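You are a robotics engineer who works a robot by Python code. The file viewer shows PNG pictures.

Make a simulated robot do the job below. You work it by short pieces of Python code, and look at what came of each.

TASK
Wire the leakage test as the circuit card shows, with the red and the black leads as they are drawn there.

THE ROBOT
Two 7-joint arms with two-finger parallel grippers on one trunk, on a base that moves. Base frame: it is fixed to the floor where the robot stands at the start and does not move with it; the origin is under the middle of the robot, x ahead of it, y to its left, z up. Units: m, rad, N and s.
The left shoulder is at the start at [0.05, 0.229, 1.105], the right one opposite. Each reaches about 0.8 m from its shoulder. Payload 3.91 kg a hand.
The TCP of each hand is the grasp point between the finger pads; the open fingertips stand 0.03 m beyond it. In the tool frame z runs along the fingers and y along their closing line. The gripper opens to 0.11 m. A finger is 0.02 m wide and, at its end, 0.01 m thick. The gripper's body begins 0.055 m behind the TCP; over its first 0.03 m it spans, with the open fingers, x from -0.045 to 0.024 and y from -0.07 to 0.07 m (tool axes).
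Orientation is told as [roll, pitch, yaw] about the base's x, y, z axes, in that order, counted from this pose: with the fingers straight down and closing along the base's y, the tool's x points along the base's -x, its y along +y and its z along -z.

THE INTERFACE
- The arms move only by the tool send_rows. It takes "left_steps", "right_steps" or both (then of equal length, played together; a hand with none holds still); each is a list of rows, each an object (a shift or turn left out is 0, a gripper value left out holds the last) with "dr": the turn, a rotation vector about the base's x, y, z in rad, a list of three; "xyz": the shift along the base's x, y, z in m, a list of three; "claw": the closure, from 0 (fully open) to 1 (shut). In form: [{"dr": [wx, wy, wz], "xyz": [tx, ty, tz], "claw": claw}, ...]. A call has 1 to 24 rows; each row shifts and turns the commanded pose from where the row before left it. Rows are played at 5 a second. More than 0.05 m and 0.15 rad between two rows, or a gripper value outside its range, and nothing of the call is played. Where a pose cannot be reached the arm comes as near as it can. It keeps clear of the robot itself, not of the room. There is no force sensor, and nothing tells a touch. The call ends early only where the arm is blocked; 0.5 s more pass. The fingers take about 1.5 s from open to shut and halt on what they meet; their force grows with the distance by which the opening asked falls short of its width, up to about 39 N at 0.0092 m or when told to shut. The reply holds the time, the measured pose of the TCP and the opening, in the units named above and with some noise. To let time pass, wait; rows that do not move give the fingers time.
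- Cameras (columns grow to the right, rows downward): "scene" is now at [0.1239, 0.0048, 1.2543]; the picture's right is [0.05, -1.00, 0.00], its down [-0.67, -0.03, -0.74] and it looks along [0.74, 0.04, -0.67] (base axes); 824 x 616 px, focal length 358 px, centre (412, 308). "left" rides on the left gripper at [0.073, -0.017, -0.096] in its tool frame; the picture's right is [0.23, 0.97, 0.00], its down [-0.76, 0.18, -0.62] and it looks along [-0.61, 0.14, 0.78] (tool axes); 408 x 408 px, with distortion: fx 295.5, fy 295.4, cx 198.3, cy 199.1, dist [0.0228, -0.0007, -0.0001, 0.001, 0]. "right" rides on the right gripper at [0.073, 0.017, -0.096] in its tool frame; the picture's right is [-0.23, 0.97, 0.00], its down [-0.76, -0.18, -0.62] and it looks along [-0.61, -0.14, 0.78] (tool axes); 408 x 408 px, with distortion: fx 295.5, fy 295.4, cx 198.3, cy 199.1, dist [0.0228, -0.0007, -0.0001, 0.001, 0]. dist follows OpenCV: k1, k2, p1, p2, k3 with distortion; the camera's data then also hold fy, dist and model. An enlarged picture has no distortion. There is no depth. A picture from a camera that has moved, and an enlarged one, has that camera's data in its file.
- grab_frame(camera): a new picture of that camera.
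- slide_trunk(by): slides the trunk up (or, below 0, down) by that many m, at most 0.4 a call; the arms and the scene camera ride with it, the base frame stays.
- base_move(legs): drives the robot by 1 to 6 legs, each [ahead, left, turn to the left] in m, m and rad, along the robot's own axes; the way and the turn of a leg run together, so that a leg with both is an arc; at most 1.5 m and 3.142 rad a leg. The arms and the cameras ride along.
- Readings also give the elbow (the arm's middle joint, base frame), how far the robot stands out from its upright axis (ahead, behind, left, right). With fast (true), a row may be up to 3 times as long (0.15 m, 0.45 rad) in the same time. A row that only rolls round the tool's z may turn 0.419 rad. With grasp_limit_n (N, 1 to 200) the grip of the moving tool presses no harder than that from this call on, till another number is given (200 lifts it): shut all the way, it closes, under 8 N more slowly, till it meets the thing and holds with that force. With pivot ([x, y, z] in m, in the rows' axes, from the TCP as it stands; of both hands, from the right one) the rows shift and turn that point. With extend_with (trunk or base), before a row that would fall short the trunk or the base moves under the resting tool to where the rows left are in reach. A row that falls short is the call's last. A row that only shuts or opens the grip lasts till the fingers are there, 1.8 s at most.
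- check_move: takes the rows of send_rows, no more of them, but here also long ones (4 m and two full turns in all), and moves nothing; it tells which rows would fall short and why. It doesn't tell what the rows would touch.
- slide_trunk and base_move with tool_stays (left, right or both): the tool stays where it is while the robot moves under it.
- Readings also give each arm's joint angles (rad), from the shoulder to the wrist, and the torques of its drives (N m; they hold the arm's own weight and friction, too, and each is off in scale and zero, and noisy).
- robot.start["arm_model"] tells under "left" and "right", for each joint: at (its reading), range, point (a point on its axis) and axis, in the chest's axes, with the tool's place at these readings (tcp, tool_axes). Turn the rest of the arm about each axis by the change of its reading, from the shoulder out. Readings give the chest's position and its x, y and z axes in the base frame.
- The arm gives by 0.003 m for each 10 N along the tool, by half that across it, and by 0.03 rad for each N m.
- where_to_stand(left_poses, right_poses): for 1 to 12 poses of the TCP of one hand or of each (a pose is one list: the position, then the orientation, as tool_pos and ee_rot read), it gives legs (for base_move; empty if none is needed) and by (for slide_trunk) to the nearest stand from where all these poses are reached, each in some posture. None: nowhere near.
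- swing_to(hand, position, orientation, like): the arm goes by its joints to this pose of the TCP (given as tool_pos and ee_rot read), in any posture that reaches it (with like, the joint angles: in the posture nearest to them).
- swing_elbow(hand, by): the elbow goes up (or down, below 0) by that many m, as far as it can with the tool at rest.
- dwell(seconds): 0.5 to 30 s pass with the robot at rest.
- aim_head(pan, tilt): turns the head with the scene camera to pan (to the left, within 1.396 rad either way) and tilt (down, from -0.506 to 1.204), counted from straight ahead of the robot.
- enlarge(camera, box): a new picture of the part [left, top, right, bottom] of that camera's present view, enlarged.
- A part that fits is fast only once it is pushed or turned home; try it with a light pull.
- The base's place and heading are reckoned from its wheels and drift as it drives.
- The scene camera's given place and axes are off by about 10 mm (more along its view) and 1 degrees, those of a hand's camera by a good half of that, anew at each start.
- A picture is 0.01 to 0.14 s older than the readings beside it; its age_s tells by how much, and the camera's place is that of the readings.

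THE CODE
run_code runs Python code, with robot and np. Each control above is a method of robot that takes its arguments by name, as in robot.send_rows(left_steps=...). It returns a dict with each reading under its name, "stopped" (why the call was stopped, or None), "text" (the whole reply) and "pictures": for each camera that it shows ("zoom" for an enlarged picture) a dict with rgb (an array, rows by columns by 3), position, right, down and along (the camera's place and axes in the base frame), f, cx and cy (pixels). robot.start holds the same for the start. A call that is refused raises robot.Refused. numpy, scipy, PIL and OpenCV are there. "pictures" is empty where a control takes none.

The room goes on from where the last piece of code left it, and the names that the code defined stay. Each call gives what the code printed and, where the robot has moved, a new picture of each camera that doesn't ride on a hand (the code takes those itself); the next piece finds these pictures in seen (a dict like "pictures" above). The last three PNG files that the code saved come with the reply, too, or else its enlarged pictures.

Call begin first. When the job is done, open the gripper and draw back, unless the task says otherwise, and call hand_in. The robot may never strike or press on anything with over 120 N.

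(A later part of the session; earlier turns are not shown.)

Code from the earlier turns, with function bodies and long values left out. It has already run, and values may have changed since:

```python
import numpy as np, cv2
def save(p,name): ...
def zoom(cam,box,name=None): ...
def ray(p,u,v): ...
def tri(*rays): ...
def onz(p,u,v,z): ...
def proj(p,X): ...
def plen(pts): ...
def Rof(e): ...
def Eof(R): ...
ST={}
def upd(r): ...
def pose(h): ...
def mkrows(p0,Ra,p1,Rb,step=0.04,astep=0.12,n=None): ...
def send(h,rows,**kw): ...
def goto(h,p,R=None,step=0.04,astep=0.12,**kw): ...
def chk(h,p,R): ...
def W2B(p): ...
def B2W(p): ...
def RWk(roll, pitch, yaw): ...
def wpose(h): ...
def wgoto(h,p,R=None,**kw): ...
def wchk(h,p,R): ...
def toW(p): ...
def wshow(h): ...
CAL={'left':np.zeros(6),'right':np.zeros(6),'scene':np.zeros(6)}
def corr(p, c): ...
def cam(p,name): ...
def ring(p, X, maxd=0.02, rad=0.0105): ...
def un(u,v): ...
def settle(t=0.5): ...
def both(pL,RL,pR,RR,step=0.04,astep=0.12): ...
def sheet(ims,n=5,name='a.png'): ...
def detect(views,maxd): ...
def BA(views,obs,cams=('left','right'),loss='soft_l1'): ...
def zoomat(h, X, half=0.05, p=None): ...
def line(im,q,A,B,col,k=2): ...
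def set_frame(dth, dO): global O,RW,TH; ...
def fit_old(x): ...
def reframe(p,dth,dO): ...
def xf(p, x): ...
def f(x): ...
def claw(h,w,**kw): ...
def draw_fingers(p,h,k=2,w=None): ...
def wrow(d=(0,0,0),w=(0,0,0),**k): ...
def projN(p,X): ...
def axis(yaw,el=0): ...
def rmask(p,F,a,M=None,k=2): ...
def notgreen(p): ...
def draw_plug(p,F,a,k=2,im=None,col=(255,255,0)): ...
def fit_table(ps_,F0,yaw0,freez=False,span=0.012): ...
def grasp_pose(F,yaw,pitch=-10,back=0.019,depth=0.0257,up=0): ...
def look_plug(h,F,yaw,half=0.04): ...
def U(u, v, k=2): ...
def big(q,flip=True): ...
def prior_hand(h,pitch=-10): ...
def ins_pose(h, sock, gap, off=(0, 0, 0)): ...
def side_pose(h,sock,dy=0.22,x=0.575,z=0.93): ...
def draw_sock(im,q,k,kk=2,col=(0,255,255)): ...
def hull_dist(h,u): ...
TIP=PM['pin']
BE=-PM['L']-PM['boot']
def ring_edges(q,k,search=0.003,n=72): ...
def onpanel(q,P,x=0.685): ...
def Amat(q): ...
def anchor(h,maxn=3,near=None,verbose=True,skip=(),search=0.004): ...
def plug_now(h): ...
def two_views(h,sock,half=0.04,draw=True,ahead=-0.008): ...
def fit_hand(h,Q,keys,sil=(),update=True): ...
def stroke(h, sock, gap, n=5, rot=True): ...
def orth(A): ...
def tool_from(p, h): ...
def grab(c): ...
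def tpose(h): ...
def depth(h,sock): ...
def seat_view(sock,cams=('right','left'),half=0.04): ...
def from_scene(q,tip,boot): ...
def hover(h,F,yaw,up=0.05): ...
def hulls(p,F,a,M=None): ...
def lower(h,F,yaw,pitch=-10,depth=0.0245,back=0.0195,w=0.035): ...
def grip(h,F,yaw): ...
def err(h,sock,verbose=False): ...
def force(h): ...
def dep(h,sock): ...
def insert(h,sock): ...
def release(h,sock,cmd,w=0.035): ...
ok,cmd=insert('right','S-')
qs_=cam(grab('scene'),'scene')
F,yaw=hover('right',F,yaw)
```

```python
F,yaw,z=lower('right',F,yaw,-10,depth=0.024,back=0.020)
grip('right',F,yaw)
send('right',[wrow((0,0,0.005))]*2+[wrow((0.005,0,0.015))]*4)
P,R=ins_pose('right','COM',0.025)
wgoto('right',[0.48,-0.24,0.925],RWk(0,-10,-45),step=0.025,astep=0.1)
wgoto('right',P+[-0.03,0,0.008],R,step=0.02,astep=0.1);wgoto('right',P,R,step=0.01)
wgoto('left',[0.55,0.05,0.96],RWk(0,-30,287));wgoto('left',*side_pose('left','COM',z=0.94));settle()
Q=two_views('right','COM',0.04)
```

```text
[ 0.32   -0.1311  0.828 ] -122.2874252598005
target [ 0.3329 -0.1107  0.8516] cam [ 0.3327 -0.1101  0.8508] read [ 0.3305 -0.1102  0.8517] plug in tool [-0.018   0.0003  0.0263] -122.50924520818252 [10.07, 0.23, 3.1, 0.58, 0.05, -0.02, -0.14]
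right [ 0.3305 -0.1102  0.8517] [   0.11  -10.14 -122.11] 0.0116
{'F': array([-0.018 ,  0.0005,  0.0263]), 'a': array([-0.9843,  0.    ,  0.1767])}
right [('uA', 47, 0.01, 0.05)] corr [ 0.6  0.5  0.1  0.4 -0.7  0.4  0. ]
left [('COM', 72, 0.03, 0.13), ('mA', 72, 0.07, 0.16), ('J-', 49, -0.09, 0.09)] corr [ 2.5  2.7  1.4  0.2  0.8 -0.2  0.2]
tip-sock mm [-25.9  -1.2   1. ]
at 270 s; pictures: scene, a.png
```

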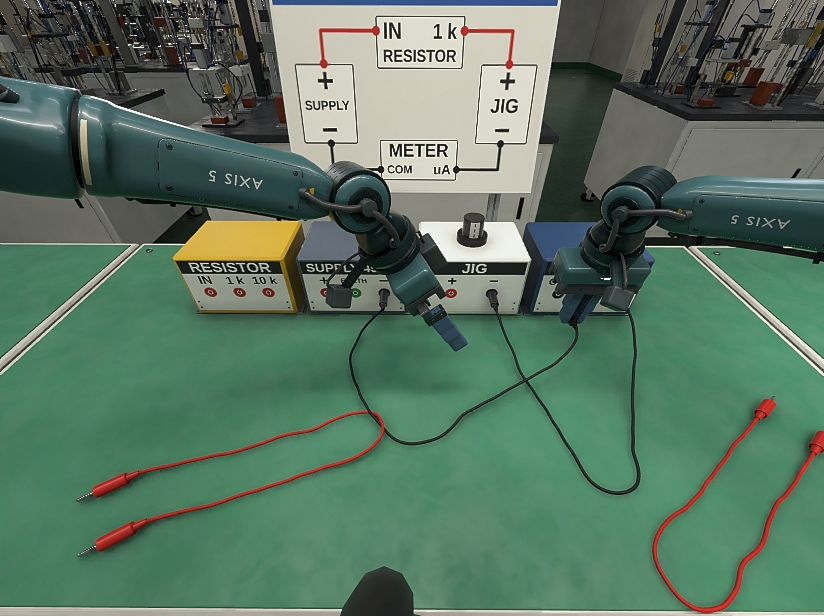

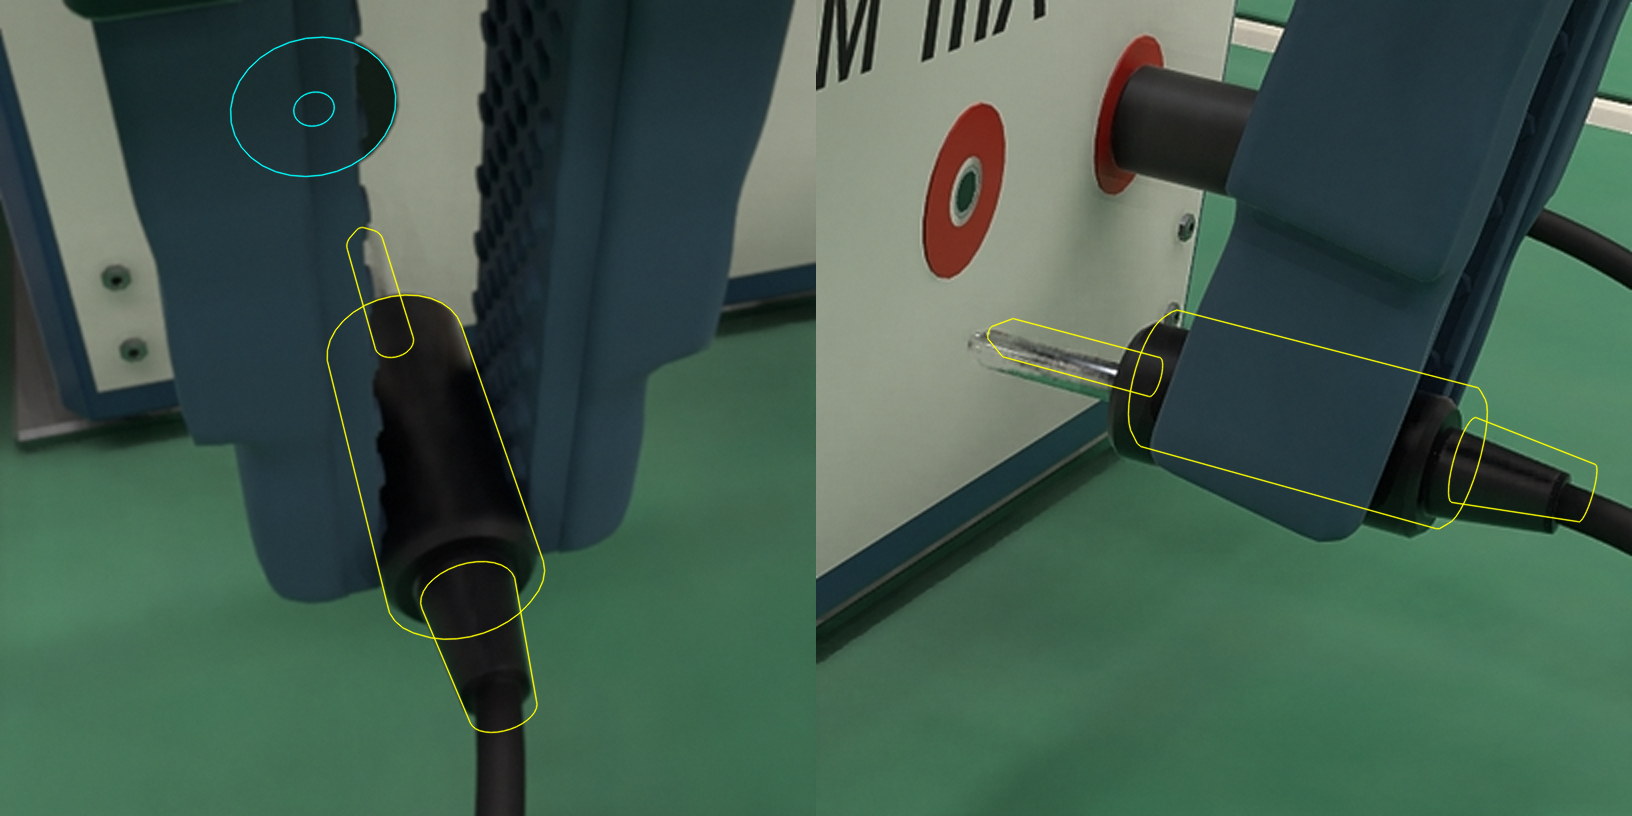

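```python
F,a=fit_hand('right',Q,[(1,TIP,969,344),(1,BE,1561,503),(0,BE,497,698)],[(0,1,410,296),(0,1,458,326),(1,1,1109,412),(1,1,1183,331),(1,1,1150,463),(1,1,1408,537),(0,2,524,650)])
stroke('right','COM',0.008)
Q=two_views('right','COM',0.035,ahead=0.0)
```

```text
d [ 2.05 -0.1  -1.81  0.01 -0.27] res [-0.5 -0.6 -0.6  0.4 -0.6 -1.3  1.1  0.2  1.2  1.7  2.  -0.2 -0.3  0.
  0.1]
tip [ 0.6612 -0.2863  0.8751] yaw,el [ 0.13 -0.3 ]
{'F': array([-0.0197,  0.0004,  0.0285]), 'a': array([-0.9833,  0.0003,  0.1819])}
right [('COM', 29, -0.02, 0.14), ('mA', 34, 0.03, 0.06), ('uA', 47, 0.01, 0.05)] corr [ 0.6  0.3 -0.9  0.2 -1.6  0.6  0.1]
left [('COM', 72, 0.03, 0.14), ('mA', 72, 0.07, 0.16), ('J-', 51, -0.08, 0.12)] corr [ 2.5  2.7  1.6  0.1  0.8 -0.3  0.2]
tip-sock mm [-7.8  0.1 -0.7]
at 272 s; pictures: scene, a.png
```

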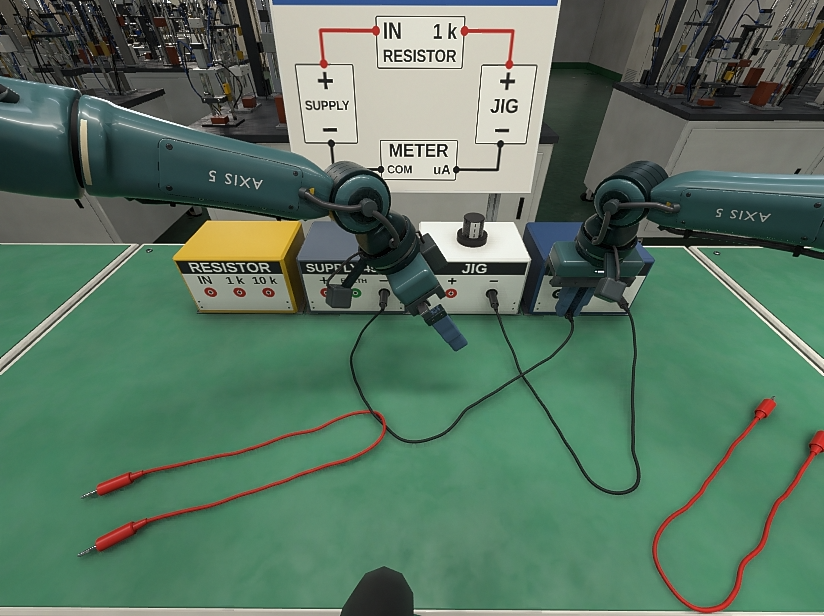

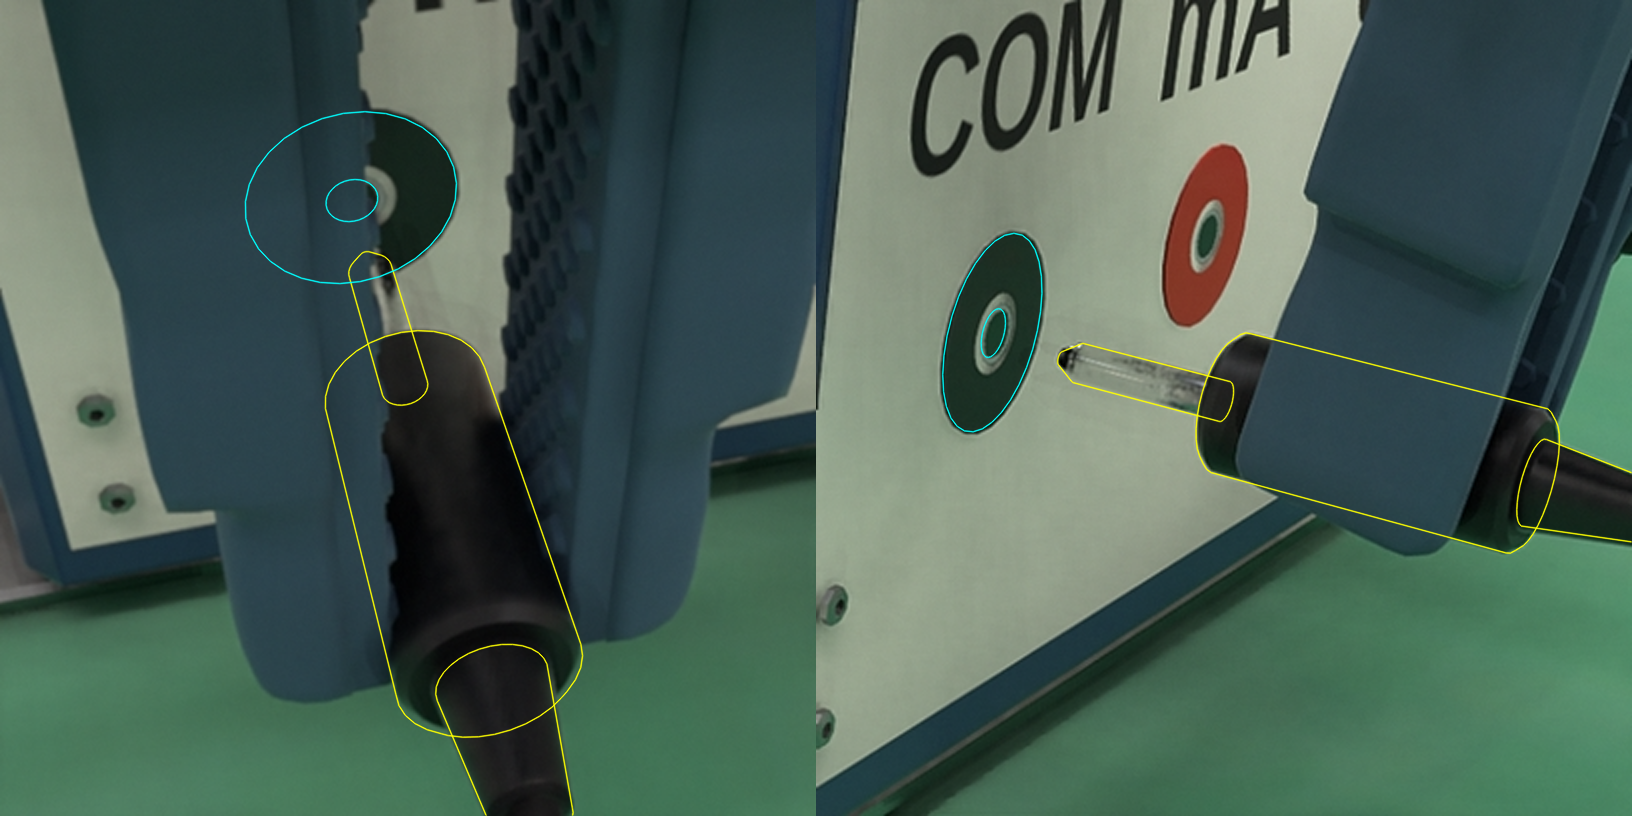

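```python
def close_in(h,sock,tol=0.95):
    for t in range(4):
        stroke(h,sock,0.0025,n=3,rot=False);e=err(h,sock)
        if np.hypot(e[1],e[2])<tol and e[0]<-0.3: return True
        send(h,[wrow((-0.003,0,0))]*2);send(h,[wrow((0.0015,0,0))]);settle();err(h,sock)
    return False
if close_in('right','COM'):
    ok,cmd=insert('right','COM');print(ok)
Q=two_views('right','COM',0.03,ahead=0.0)
```

```text
tip [-2.3  0.6  0.1] yaw/el [ 0.1 -0.3]
cmd 6.0 [ 5.2  0.  -0.3] N 2.7
cmd 11.0 [ 9.4  0.  -0.1] N 4.1
cmd 15.0 [12.3  0.  -0.2] N 7.2
cmd 18.0 [13.5 -0.1 -0.5] N 10.4
cmd 20.5 [16.6 -0.1 -0.2] N 9.5
cmd 22.5 [18.1 -0.2 -0.5] N 10.2
cmd 24.0 [18.1 -0.1 -0.4] N 14.9
cmd 25.5 [18.  -0.  -0.3] N 17.4
True
right [('mA', 72, 0.04, 0.09), ('uA', 47, -0.03, 0.06)] corr [-0.4  0.9 -0.6  0.4 -0.1  0.9  0.1]
left [('COM', 22, -0.03, 0.09), ('J-', 51, 0.04, 0.13), ('J+', 46, 0.01, 0.08)] corr [ 1.6  1.2  0.9  0.7 -0.3 -0.8  0.1]
tip-sock mm [18.  -0.  -0.3]
at 283 s; pictures: scene, a.png
```

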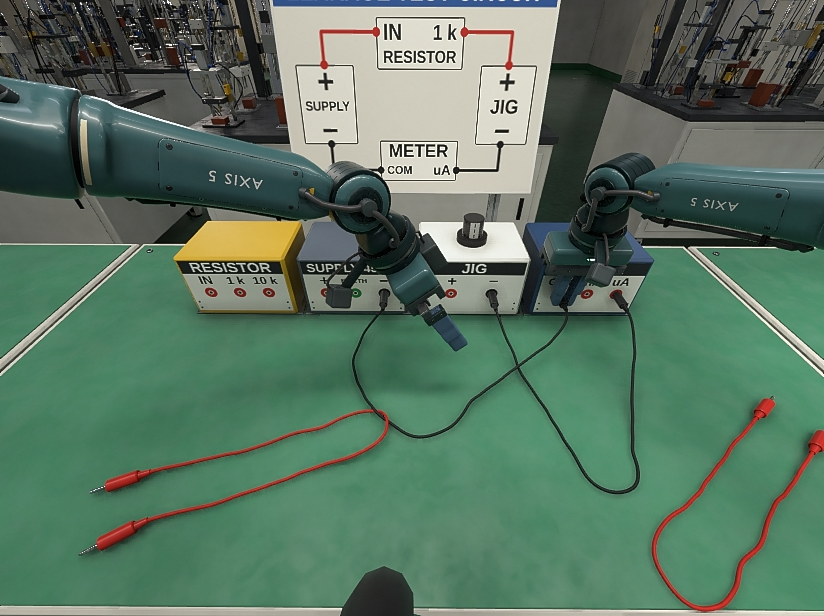

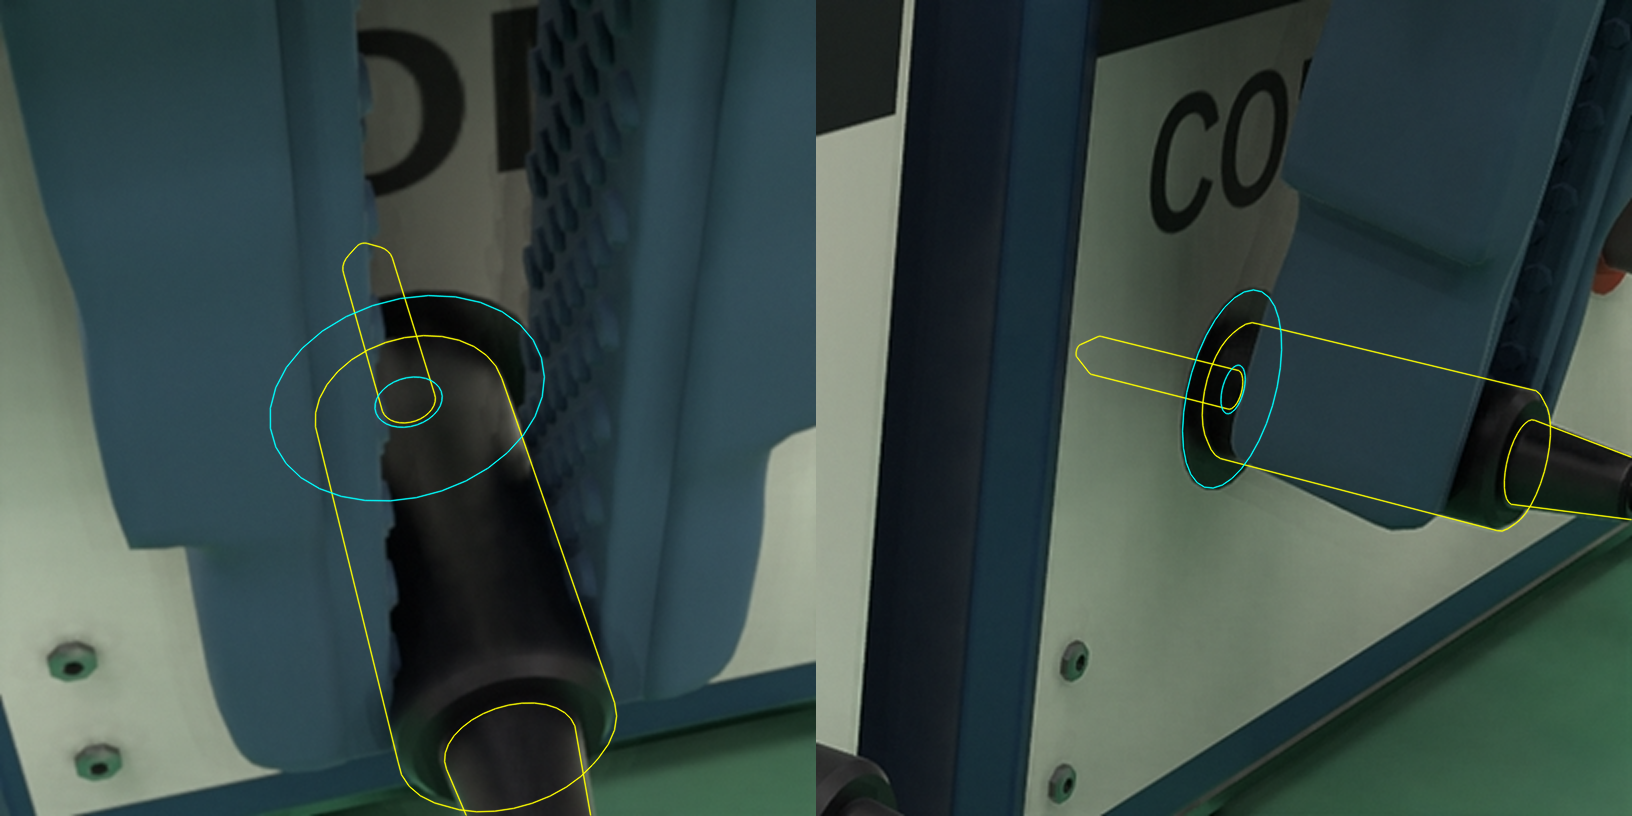

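```python
release('right','COM',cmd)
seat_view('COM')
wgoto('left',[0.54,0.0,0.99],RWk(0,-20,280));wgoto('left',[0.48,0.25,0.99],RWk(0,-10,200));settle()
z=zoom('scene',[330,370,460,470],'b.png')
```

```text
pull [17.8 -0.  -0. ] 6.6 [ 0.44  0.31 -0.54  0.62  0.51  1.3   0.05]
back [18.1 -0.1 -0.2] 0.8
right [ 0.6164 -0.2857  0.9646] [  0.11 -10.54  -0.36] 0.0346
right [('COM', 47, -0.01, 0.08), ('uA', 48, -0.0, 0.07), ('J-', 48, 0.04, 0.14)] corr [ 0.6  2.1 -3.5 -0.  -1.1 -0.7  0.1]
left [('COM', 55, 0.03, 0.16), ('uA', 38, 0.03, 0.1), ('J-', 47, -0.01, 0.17)] corr [ 3.1  0.7  0.3 -0.5 -1.3  0.7  0.2]
at 293 s; pictures: scene, a.png, b.png
```

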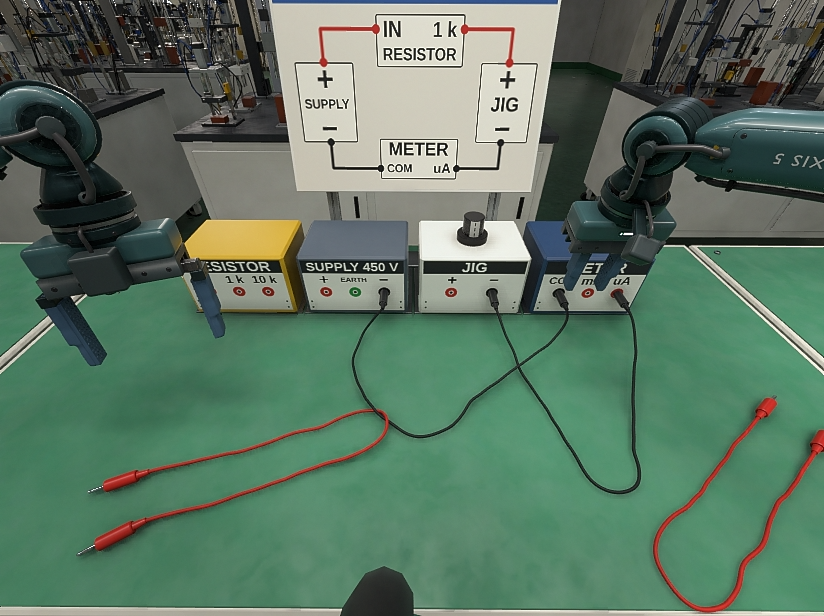

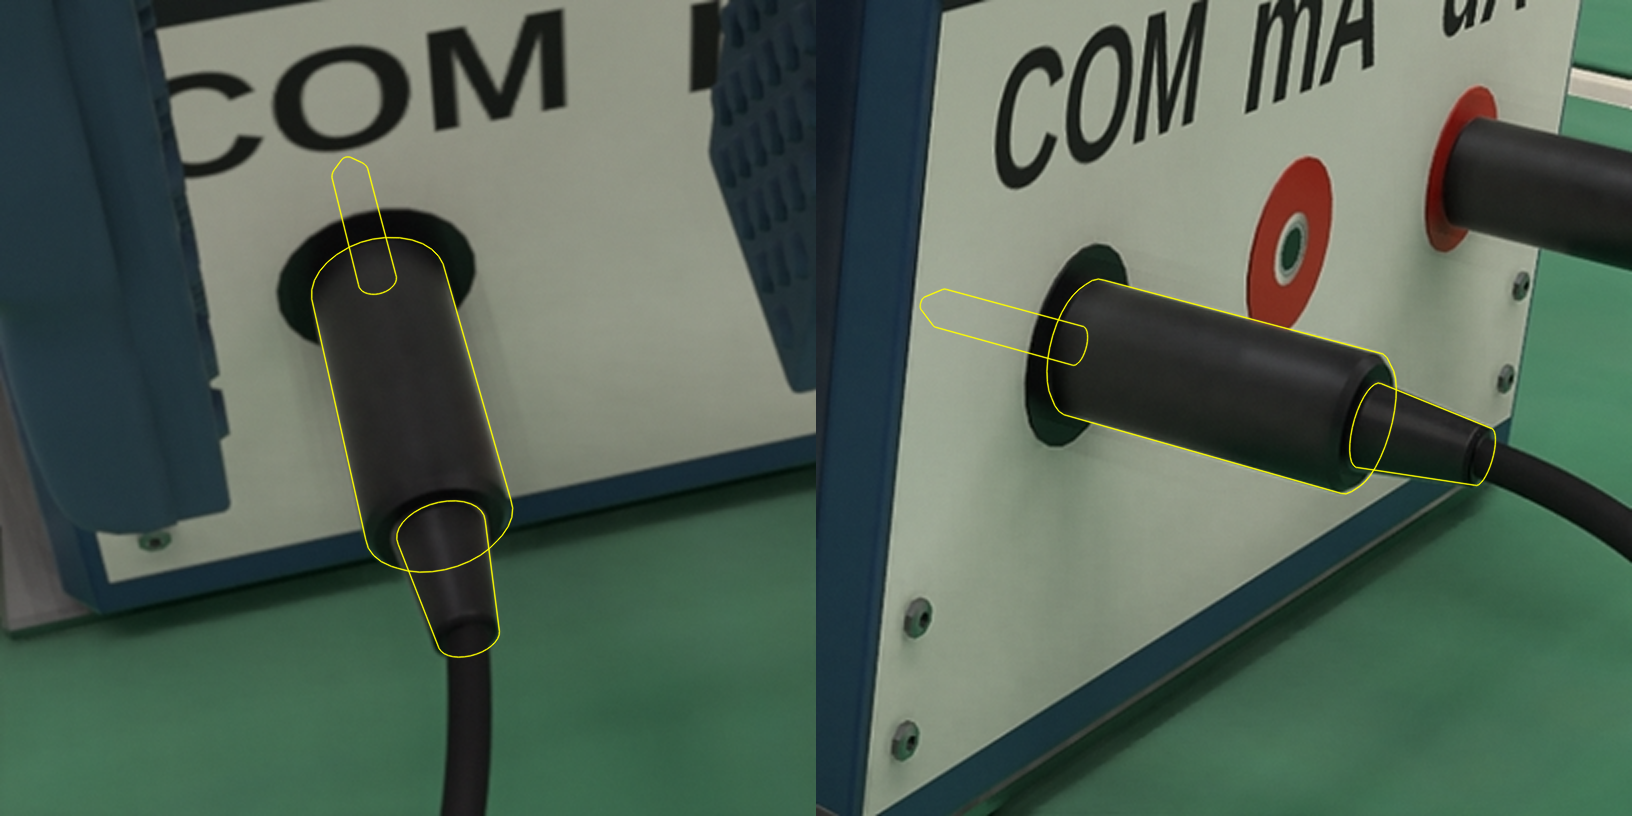

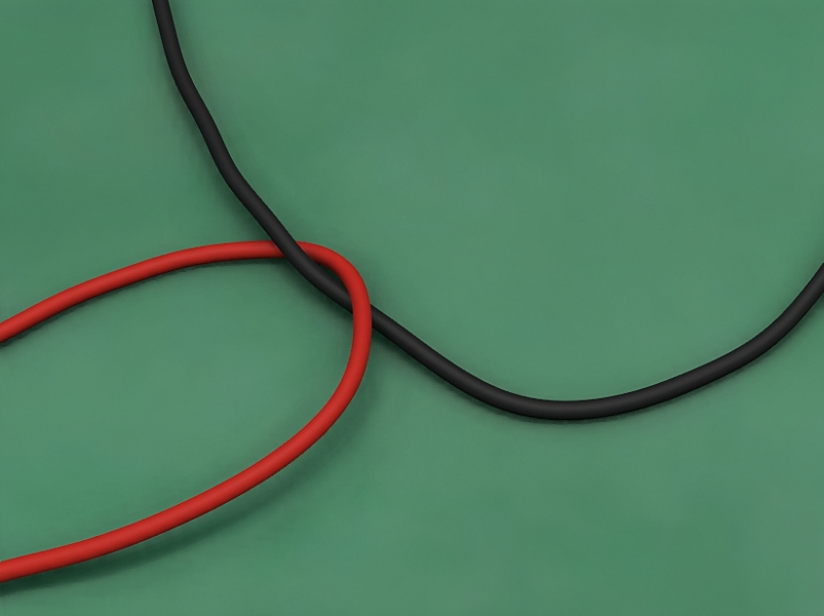

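```python
qs_=cam(grab('scene'),'scene')
F,yaw=from_scene(qs_,(88,492),(149,470));print(F,np.degrees(yaw))
claw('right',0.11)
wgoto('right',[0.50,-0.22,1.0],RWk(0,-5,-100));wgoto('right',[0.48,-0.15,1.0],RWk(0,-10,-200));wgoto('right',[0.50,-0.05,0.98],RWk(0,-25,-275))
claw('left',0.05)
print(wchk('left',*grasp_pose(F,yaw,up=0.05)),wchk('left',*grasp_pose(F,yaw)))
F,yaw=hover('left',F,yaw);print(ST['left_joint angles'],ST['right_joint angles'])
```

```text
len 0.061713557483232824
[0.3808 0.3245 0.828 ] 114.64314498680977
every row is in reach every row is in reach
[0.3825 0.3213 0.828 ] 113.20275678475896
[1.995, 1.314, -2.115, 2.269, -1.611, 1.569, -0.211] [2.288, 0.37, -2.328, 1.852, -0.672, 0.665, 2.51]
at 309 s; pictures: scene, a.png
```

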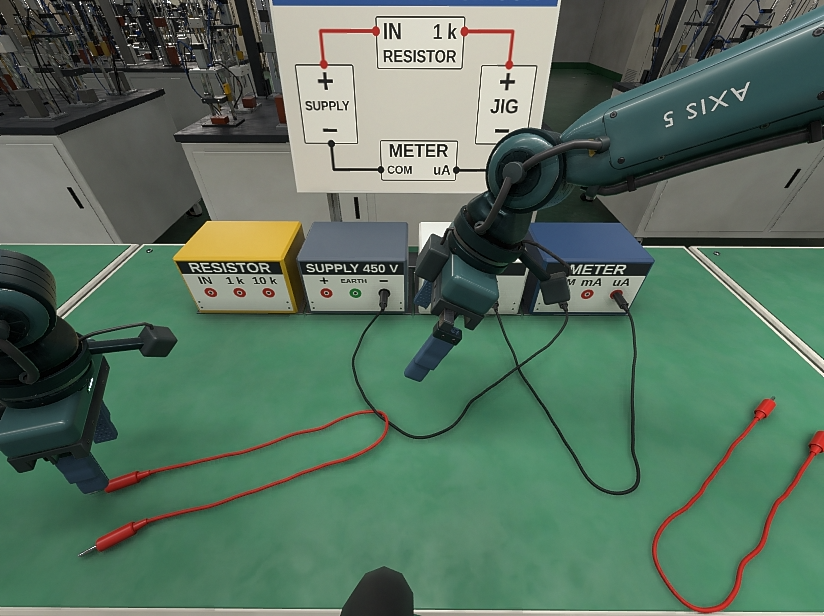

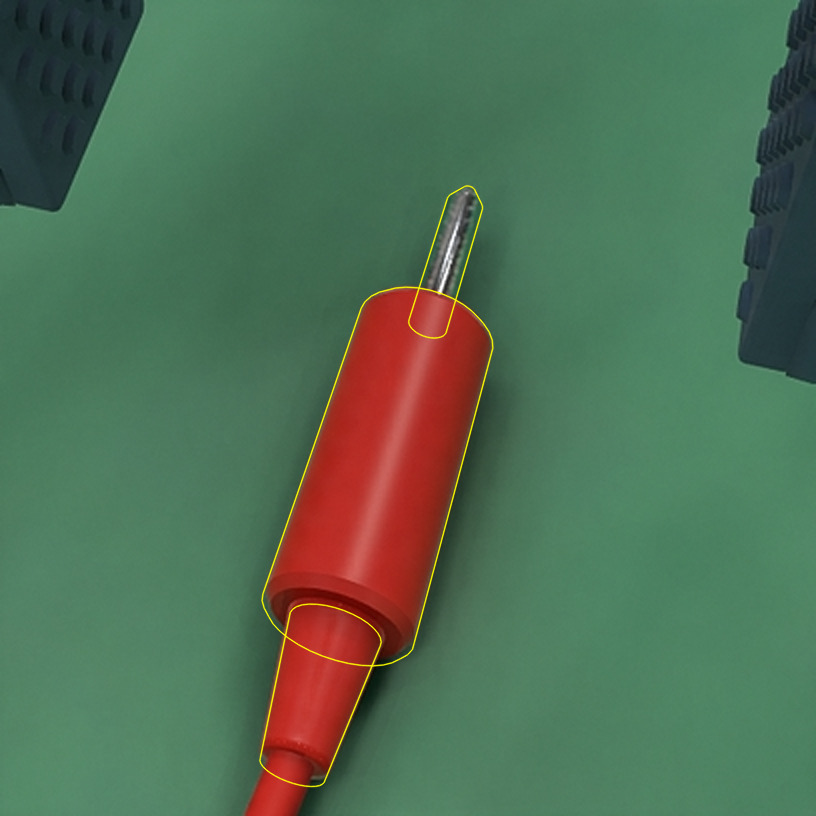

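```python
F,yaw,z=lower('left',F,yaw,-10,depth=0.025,back=0.020)
zr=corr(zoomat('right',F-axis(yaw)*0.015,0.04),CAL['right'])
sheet([draw_plug(z,F,axis(yaw),im=draw_fingers(z,'left'))[::-1,::-1],big(zr)],2)
```

```text
[0.3816 0.3221 0.828 ] 113.25930465542973
target [0.3912 0.2997 0.8526] cam [0.3902 0.2987 0.8521] read [0.3891 0.301  0.8515] plug in tool [-0.018  -0.0007  0.0276] 113.0679227115966 [7.61, -1.81, 4.16, 1.08, -0.07, 0.25, -0.05]
at 312 s; pictures: scene, a.png
```

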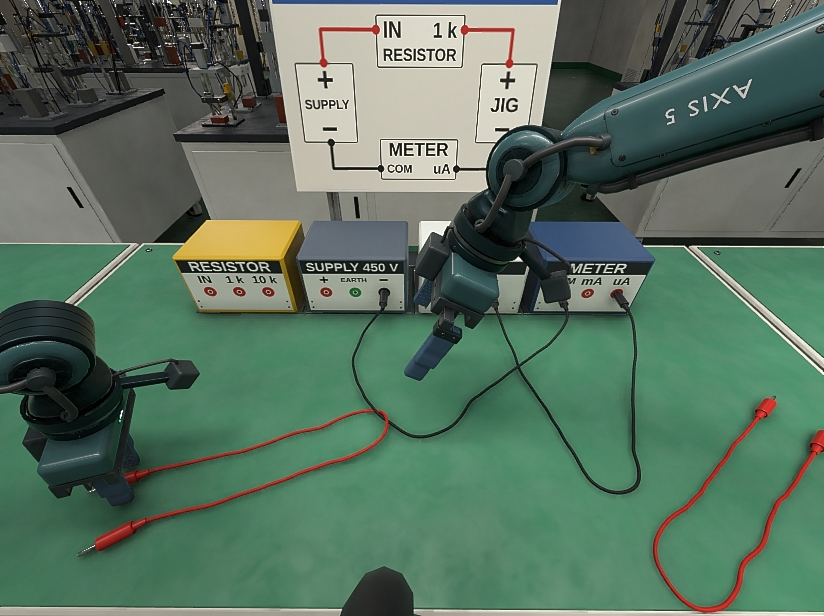

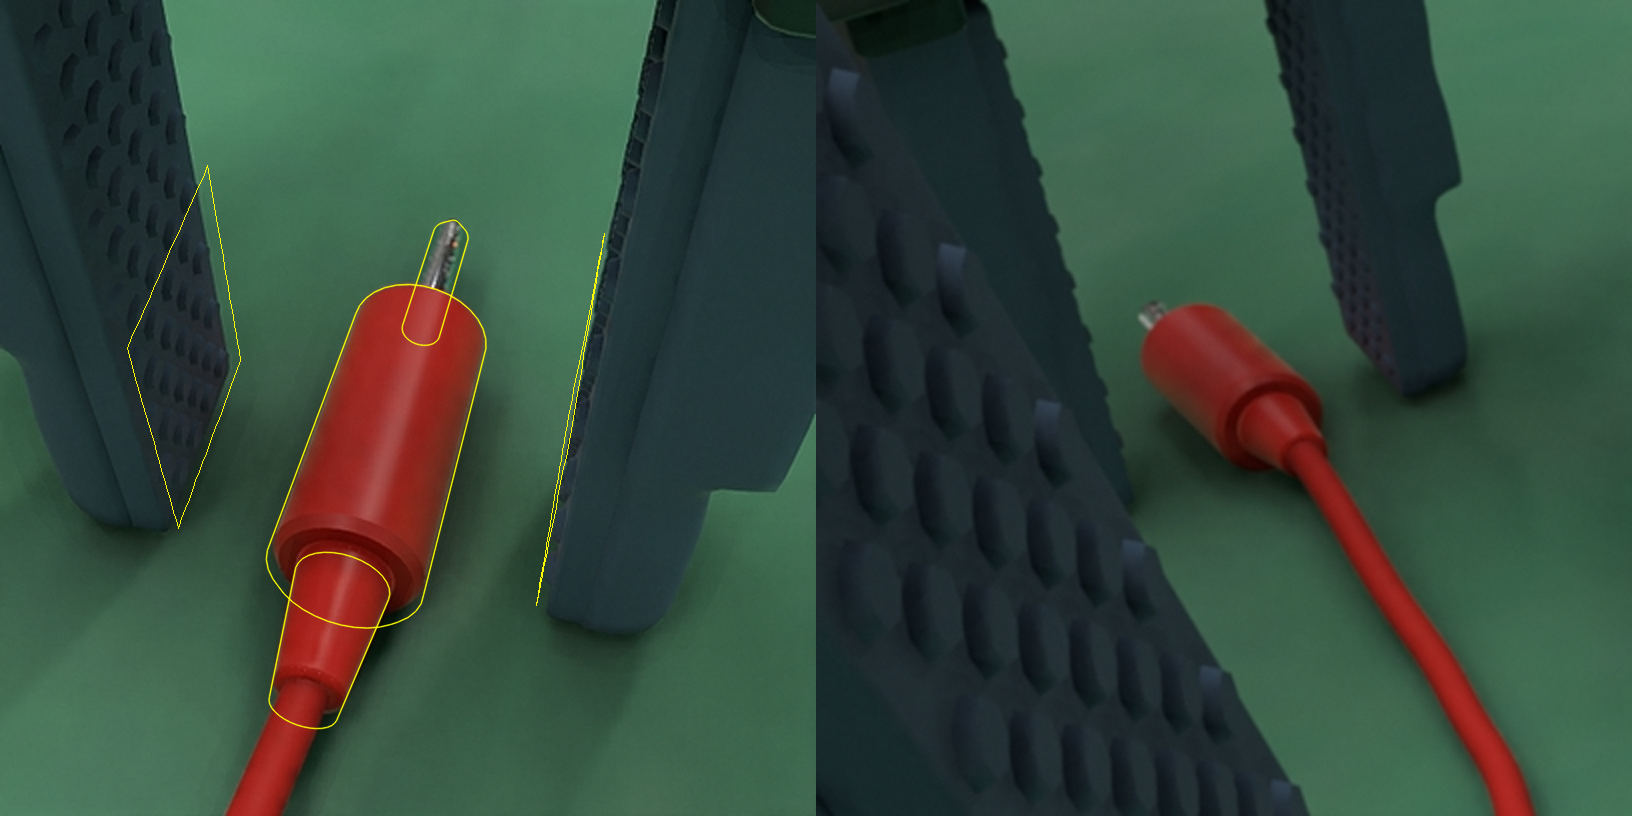

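```python
grip('left',F,yaw)
send('left',[wrow((0,0,0.005))]*2+[wrow((0.005,-0.005,0.015))]*4)
P,R=ins_pose('left','1k',0.025)
wgoto('left',[0.50,0.27,0.925],RWk(0,-10,45),step=0.025,astep=0.1)
wgoto('left',P+[-0.03,0,0.008],R,step=0.02,astep=0.1);wgoto('left',P,R,step=0.01)
print(wchk('right',*side_pose('right','1k',z=0.94)))
wgoto('right',*side_pose('right','1k',z=0.94));settle()
Q=two_views('left','1k',0.04)
```

```text
left [0.3891 0.301  0.8516] [ -0.11 -10.08 113.31] 0.0117
{'F': array([-0.0179,  0.    ,  0.0277]), 'a': array([-0.9845,  0.    ,  0.1755])}
every row is in reach
left [('1k', 18, -0.08, 0.04), ('10k', 72, 0.03, 0.05)] corr [ 0.3 -0.2 -0.4 -0.1 -0.9 -1.8  0.1]
right [('1k', 72, 0.02, 0.1), ('10k', 72, -0.0, 0.08), ('S+', 72, 0.01, 0.05)] corr [ 0.6  2.7 -0.5  0.5 -0.6 -2.3  0.2]
tip-sock mm [-28.8  -1.3   0.8]
at 323 s; pictures: scene, a.png
```

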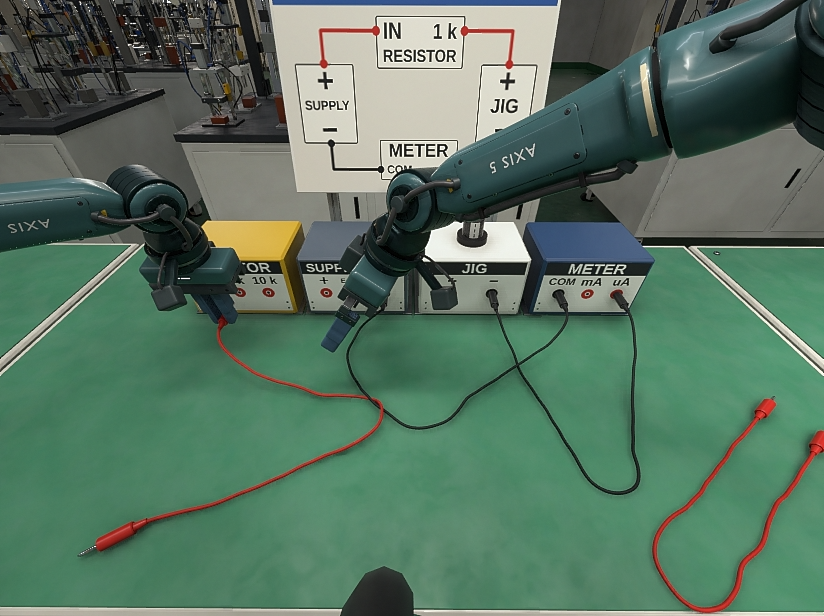

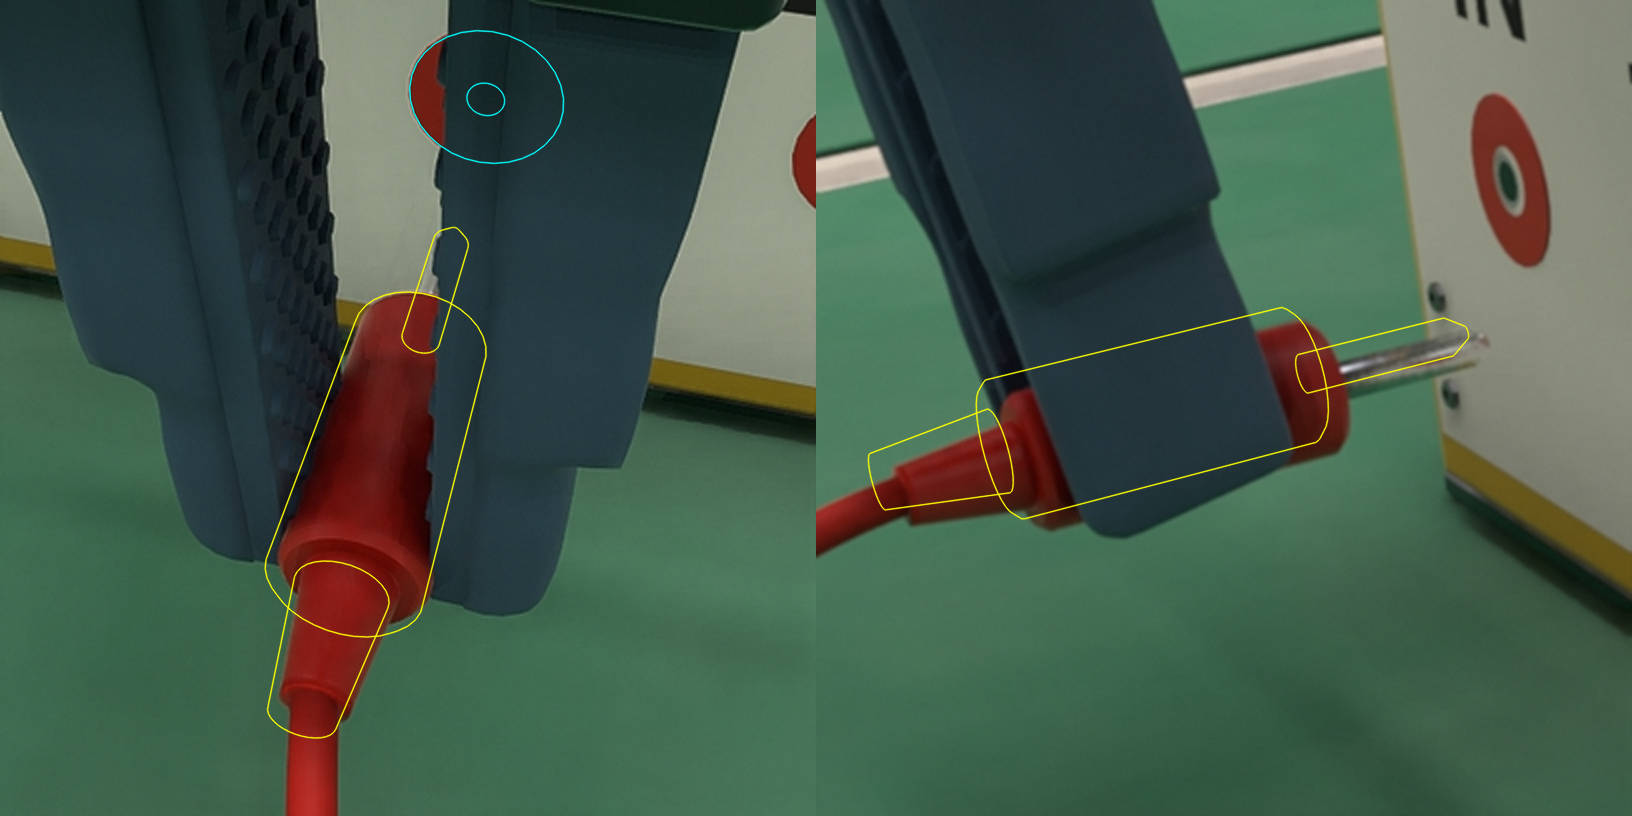

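```python
F,a=fit_hand('left',Q,[(1,TIP,1489,342),(1,BE,902,496),(0,BE,314,705)],[(0,1,410,294),(0,1,362,318),(0,1,279,552),(0,1,420,606),(1,1,1349,410),(1,1,1265,329),(1,1,1305,461),(1,1,1052,528),(0,2,288,650),(0,2,374,655)])
stroke('left','1k',0.008)
Q=two_views('left','1k',0.035,ahead=0.0)
```

```text
d [ 2.1  -0.2  -1.73  0.12  0.03] res [ 1.3 -0.7 -0.5  1.2  0.8 -0.7  2.  -0.1  1.7  3.4  0.8  0.4  0.7  0.9
 -0.3 -1.3  0.4 -0.1]
tip [0.6583 0.2636 0.8751] yaw,el [-0.11 -0.18]
{'F': array([-0.0197, -0.0002,  0.0298]), 'a': array([-0.9846,  0.0025,  0.1749])}
left [('1k', 26, -0.04, 0.04), ('10k', 72, 0.03, 0.05)] corr [-0.4 -0.1 -0.2 -0.   0.3 -1.3  0.1]
right [('1k', 72, 0.03, 0.11), ('10k', 72, -0.0, 0.08), ('S+', 72, 0.01, 0.05)] corr [ 0.6  2.6 -0.4  0.5 -0.7 -2.4  0.2]
tip-sock mm [-8.4 -0.2  0.1]
at 325 s; pictures: scene, a.png
```

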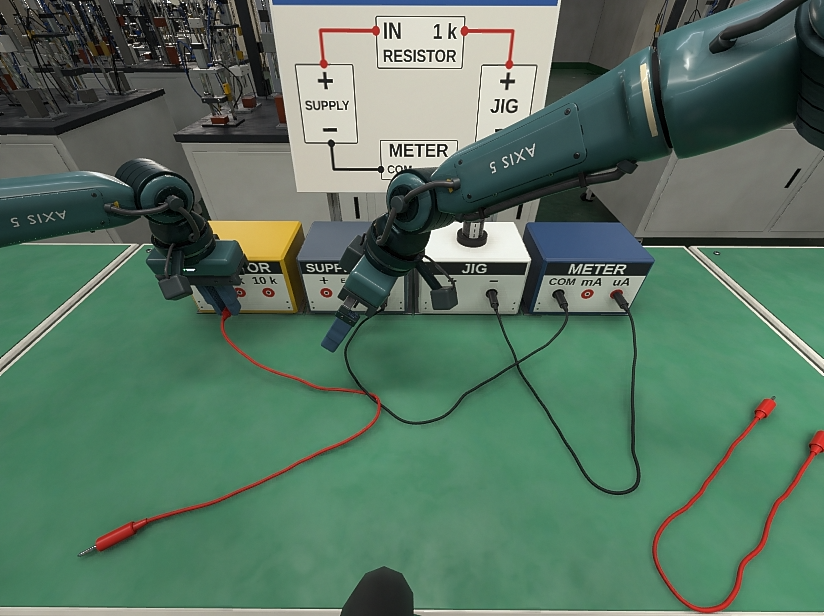

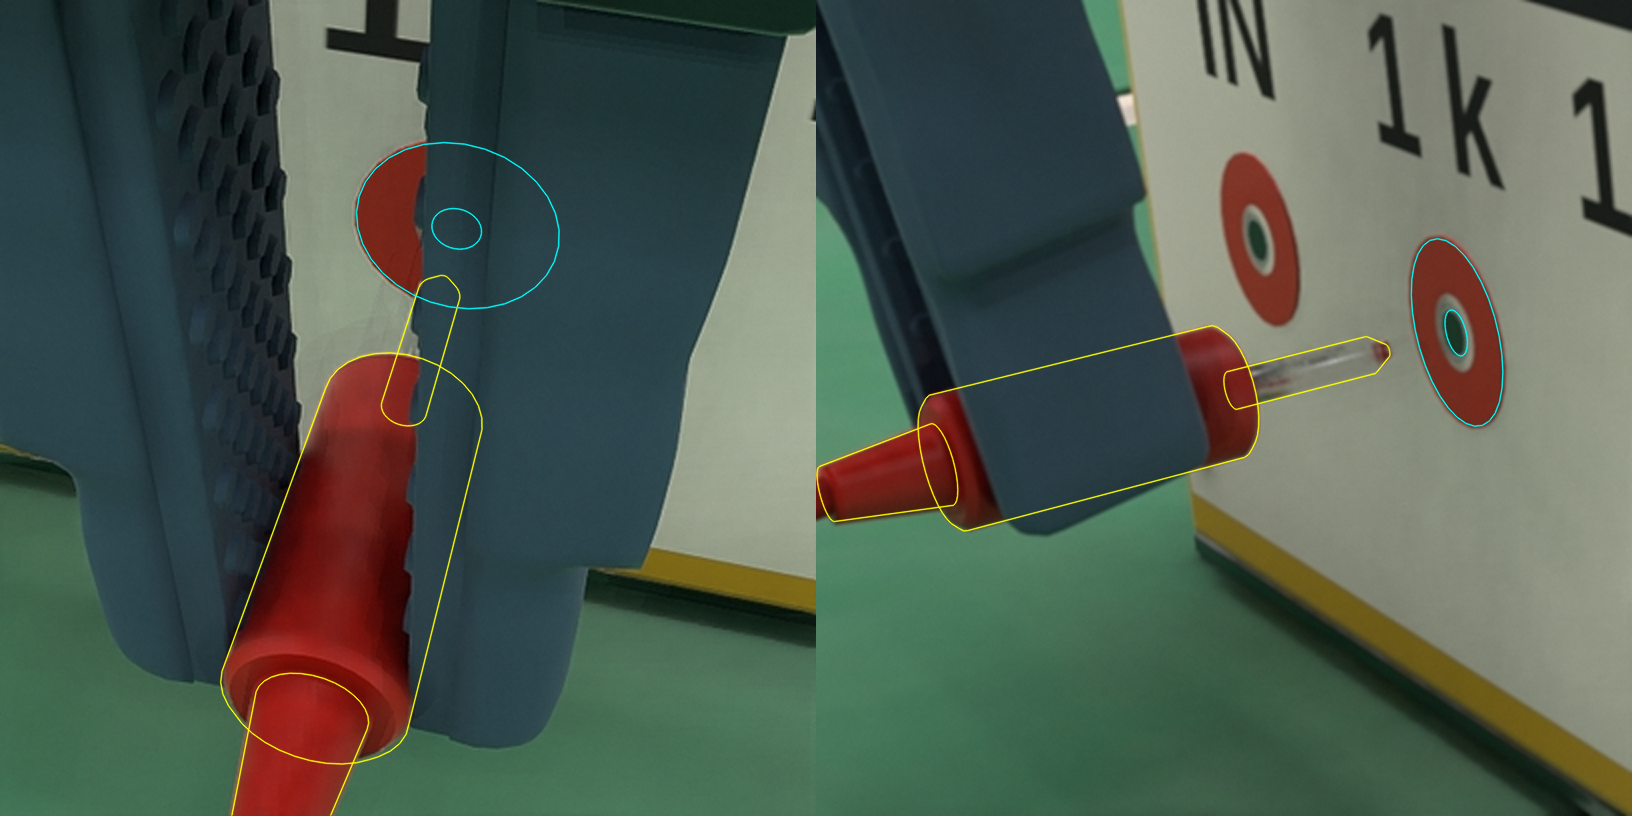

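```python
ok=False
if close_in('left','1k'):
    ok,cmd=insert('left','1k');print(ok)
Q=two_views('left','1k',0.03,ahead=0.0)
```

```text
tip [-2.3  0.3  1.2] yaw/el [ 0.  -0.3]
tip [-6.6 -0.2  1.7] yaw/el [-0.  -0.2]
tip [-2.4  0.2 -0.5] yaw/el [-0.1 -0.2]
cmd 6.0 [ 4.9 -0.2  0.2] N 1.5
cmd 11.0 [10.2 -0.2  0.2] N 2.1
cmd 15.0 [12.1 -0.2  0.2] N 6.4
cmd 18.0 [13.2 -0.2  0.2] N 9.7
cmd 20.5 [16.6 -0.2  0.2] N 8.1
cmd 22.5 [17.6 -0.2  0.2] N 10.6
cmd 24.0 [17.7 -0.2  0.1] N 14.7
cmd 25.5 [17.6 -0.2  0.1] N 17.0
True
left [('IN', 52, 0.01, 0.06), ('10k', 72, 0.01, 0.06)] corr [-0.1  0.6 -1.5  0.8 -0.3 -0.8  0.1]
right [('10k', 72, 0.0, 0.09), ('S+', 72, -0.0, 0.08), ('E', 53, 0.04, 0.05)] corr [-0.   3.9 -1.   0.6 -0.2 -1.7  0.2]
tip-sock mm [17.6 -0.2  0.1]
at 339 s; pictures: scene, a.png
```

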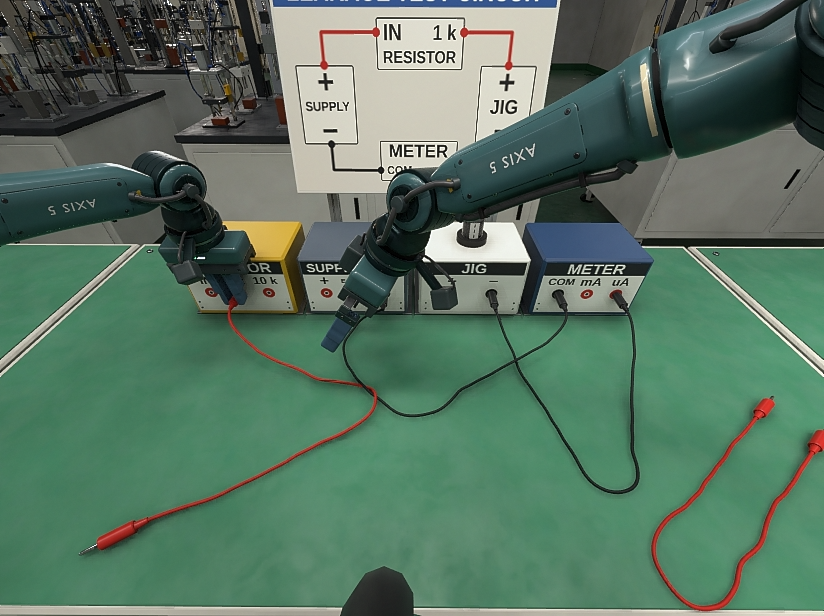

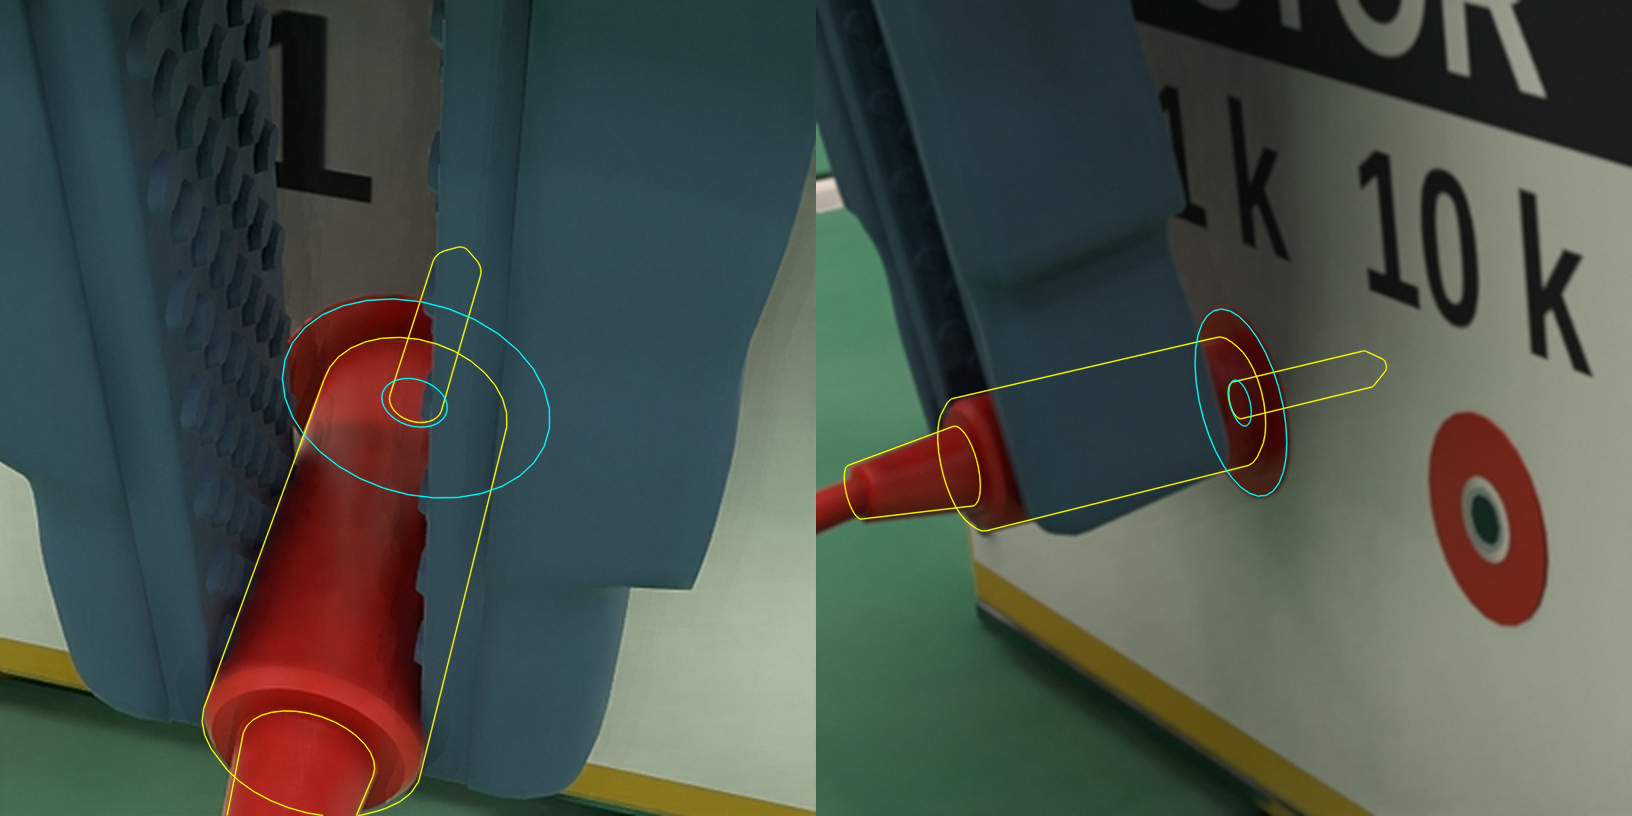

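```python
release('left','1k',cmd)
seat_view('1k',('left','right'));import shutil;shutil.copy('a.png','b.png')
qs_=cam(grab('scene'),'scene')
F,yaw=from_scene(qs_,(79,555),(149,519));print(F,np.degrees(yaw))
wgoto('right',[0.53,-0.12,0.98],RWk(0,-25,-280))
wgoto('left',[0.48,0.28,0.97],RWk(0,-10,50))
claw('left',0.05)
print(wchk('left',*grasp_pose(F,yaw,up=0.05)),wchk('left',*grasp_pose(F,yaw)))
F,yaw=hover('left',F,yaw);print(ST['left_joint angles'])
```

```text
pull [17.6 -0.1  0.3] 5.1 [-1.37  0.08 -1.5   0.63  0.48  0.96  0.02]
back [17.6 -0.1  0.2] 1.6
left [0.6195 0.2658 0.9658] [ 0.06 -9.91 -0.19] 0.0344
left [('1k', 52, 0.04, 0.11), ('10k', 40, -0.01, 0.08)] corr [ 0.4  0.7 -1.5  1.3 -0.7 -1.2  0.1]
right [('1k', 58, 0.05, 0.23), ('10k', 72, -0.01, 0.07), ('S+', 72, 0.01, 0.06)] corr [ 1.   1.1 -0.7  0.2 -0.7 -1.8  0.2]
len 0.06253129364399021
[0.3211 0.291  0.828 ] 122.51848428481162
every row is in reach every row is in reach
[0.3226 0.2932 0.828 ] 122.02658755978781
[1.988, 1.342, -2.091, 2.48, -1.587, 1.602, 0.113]
at 353 s; pictures: scene, b.png, a.png
```

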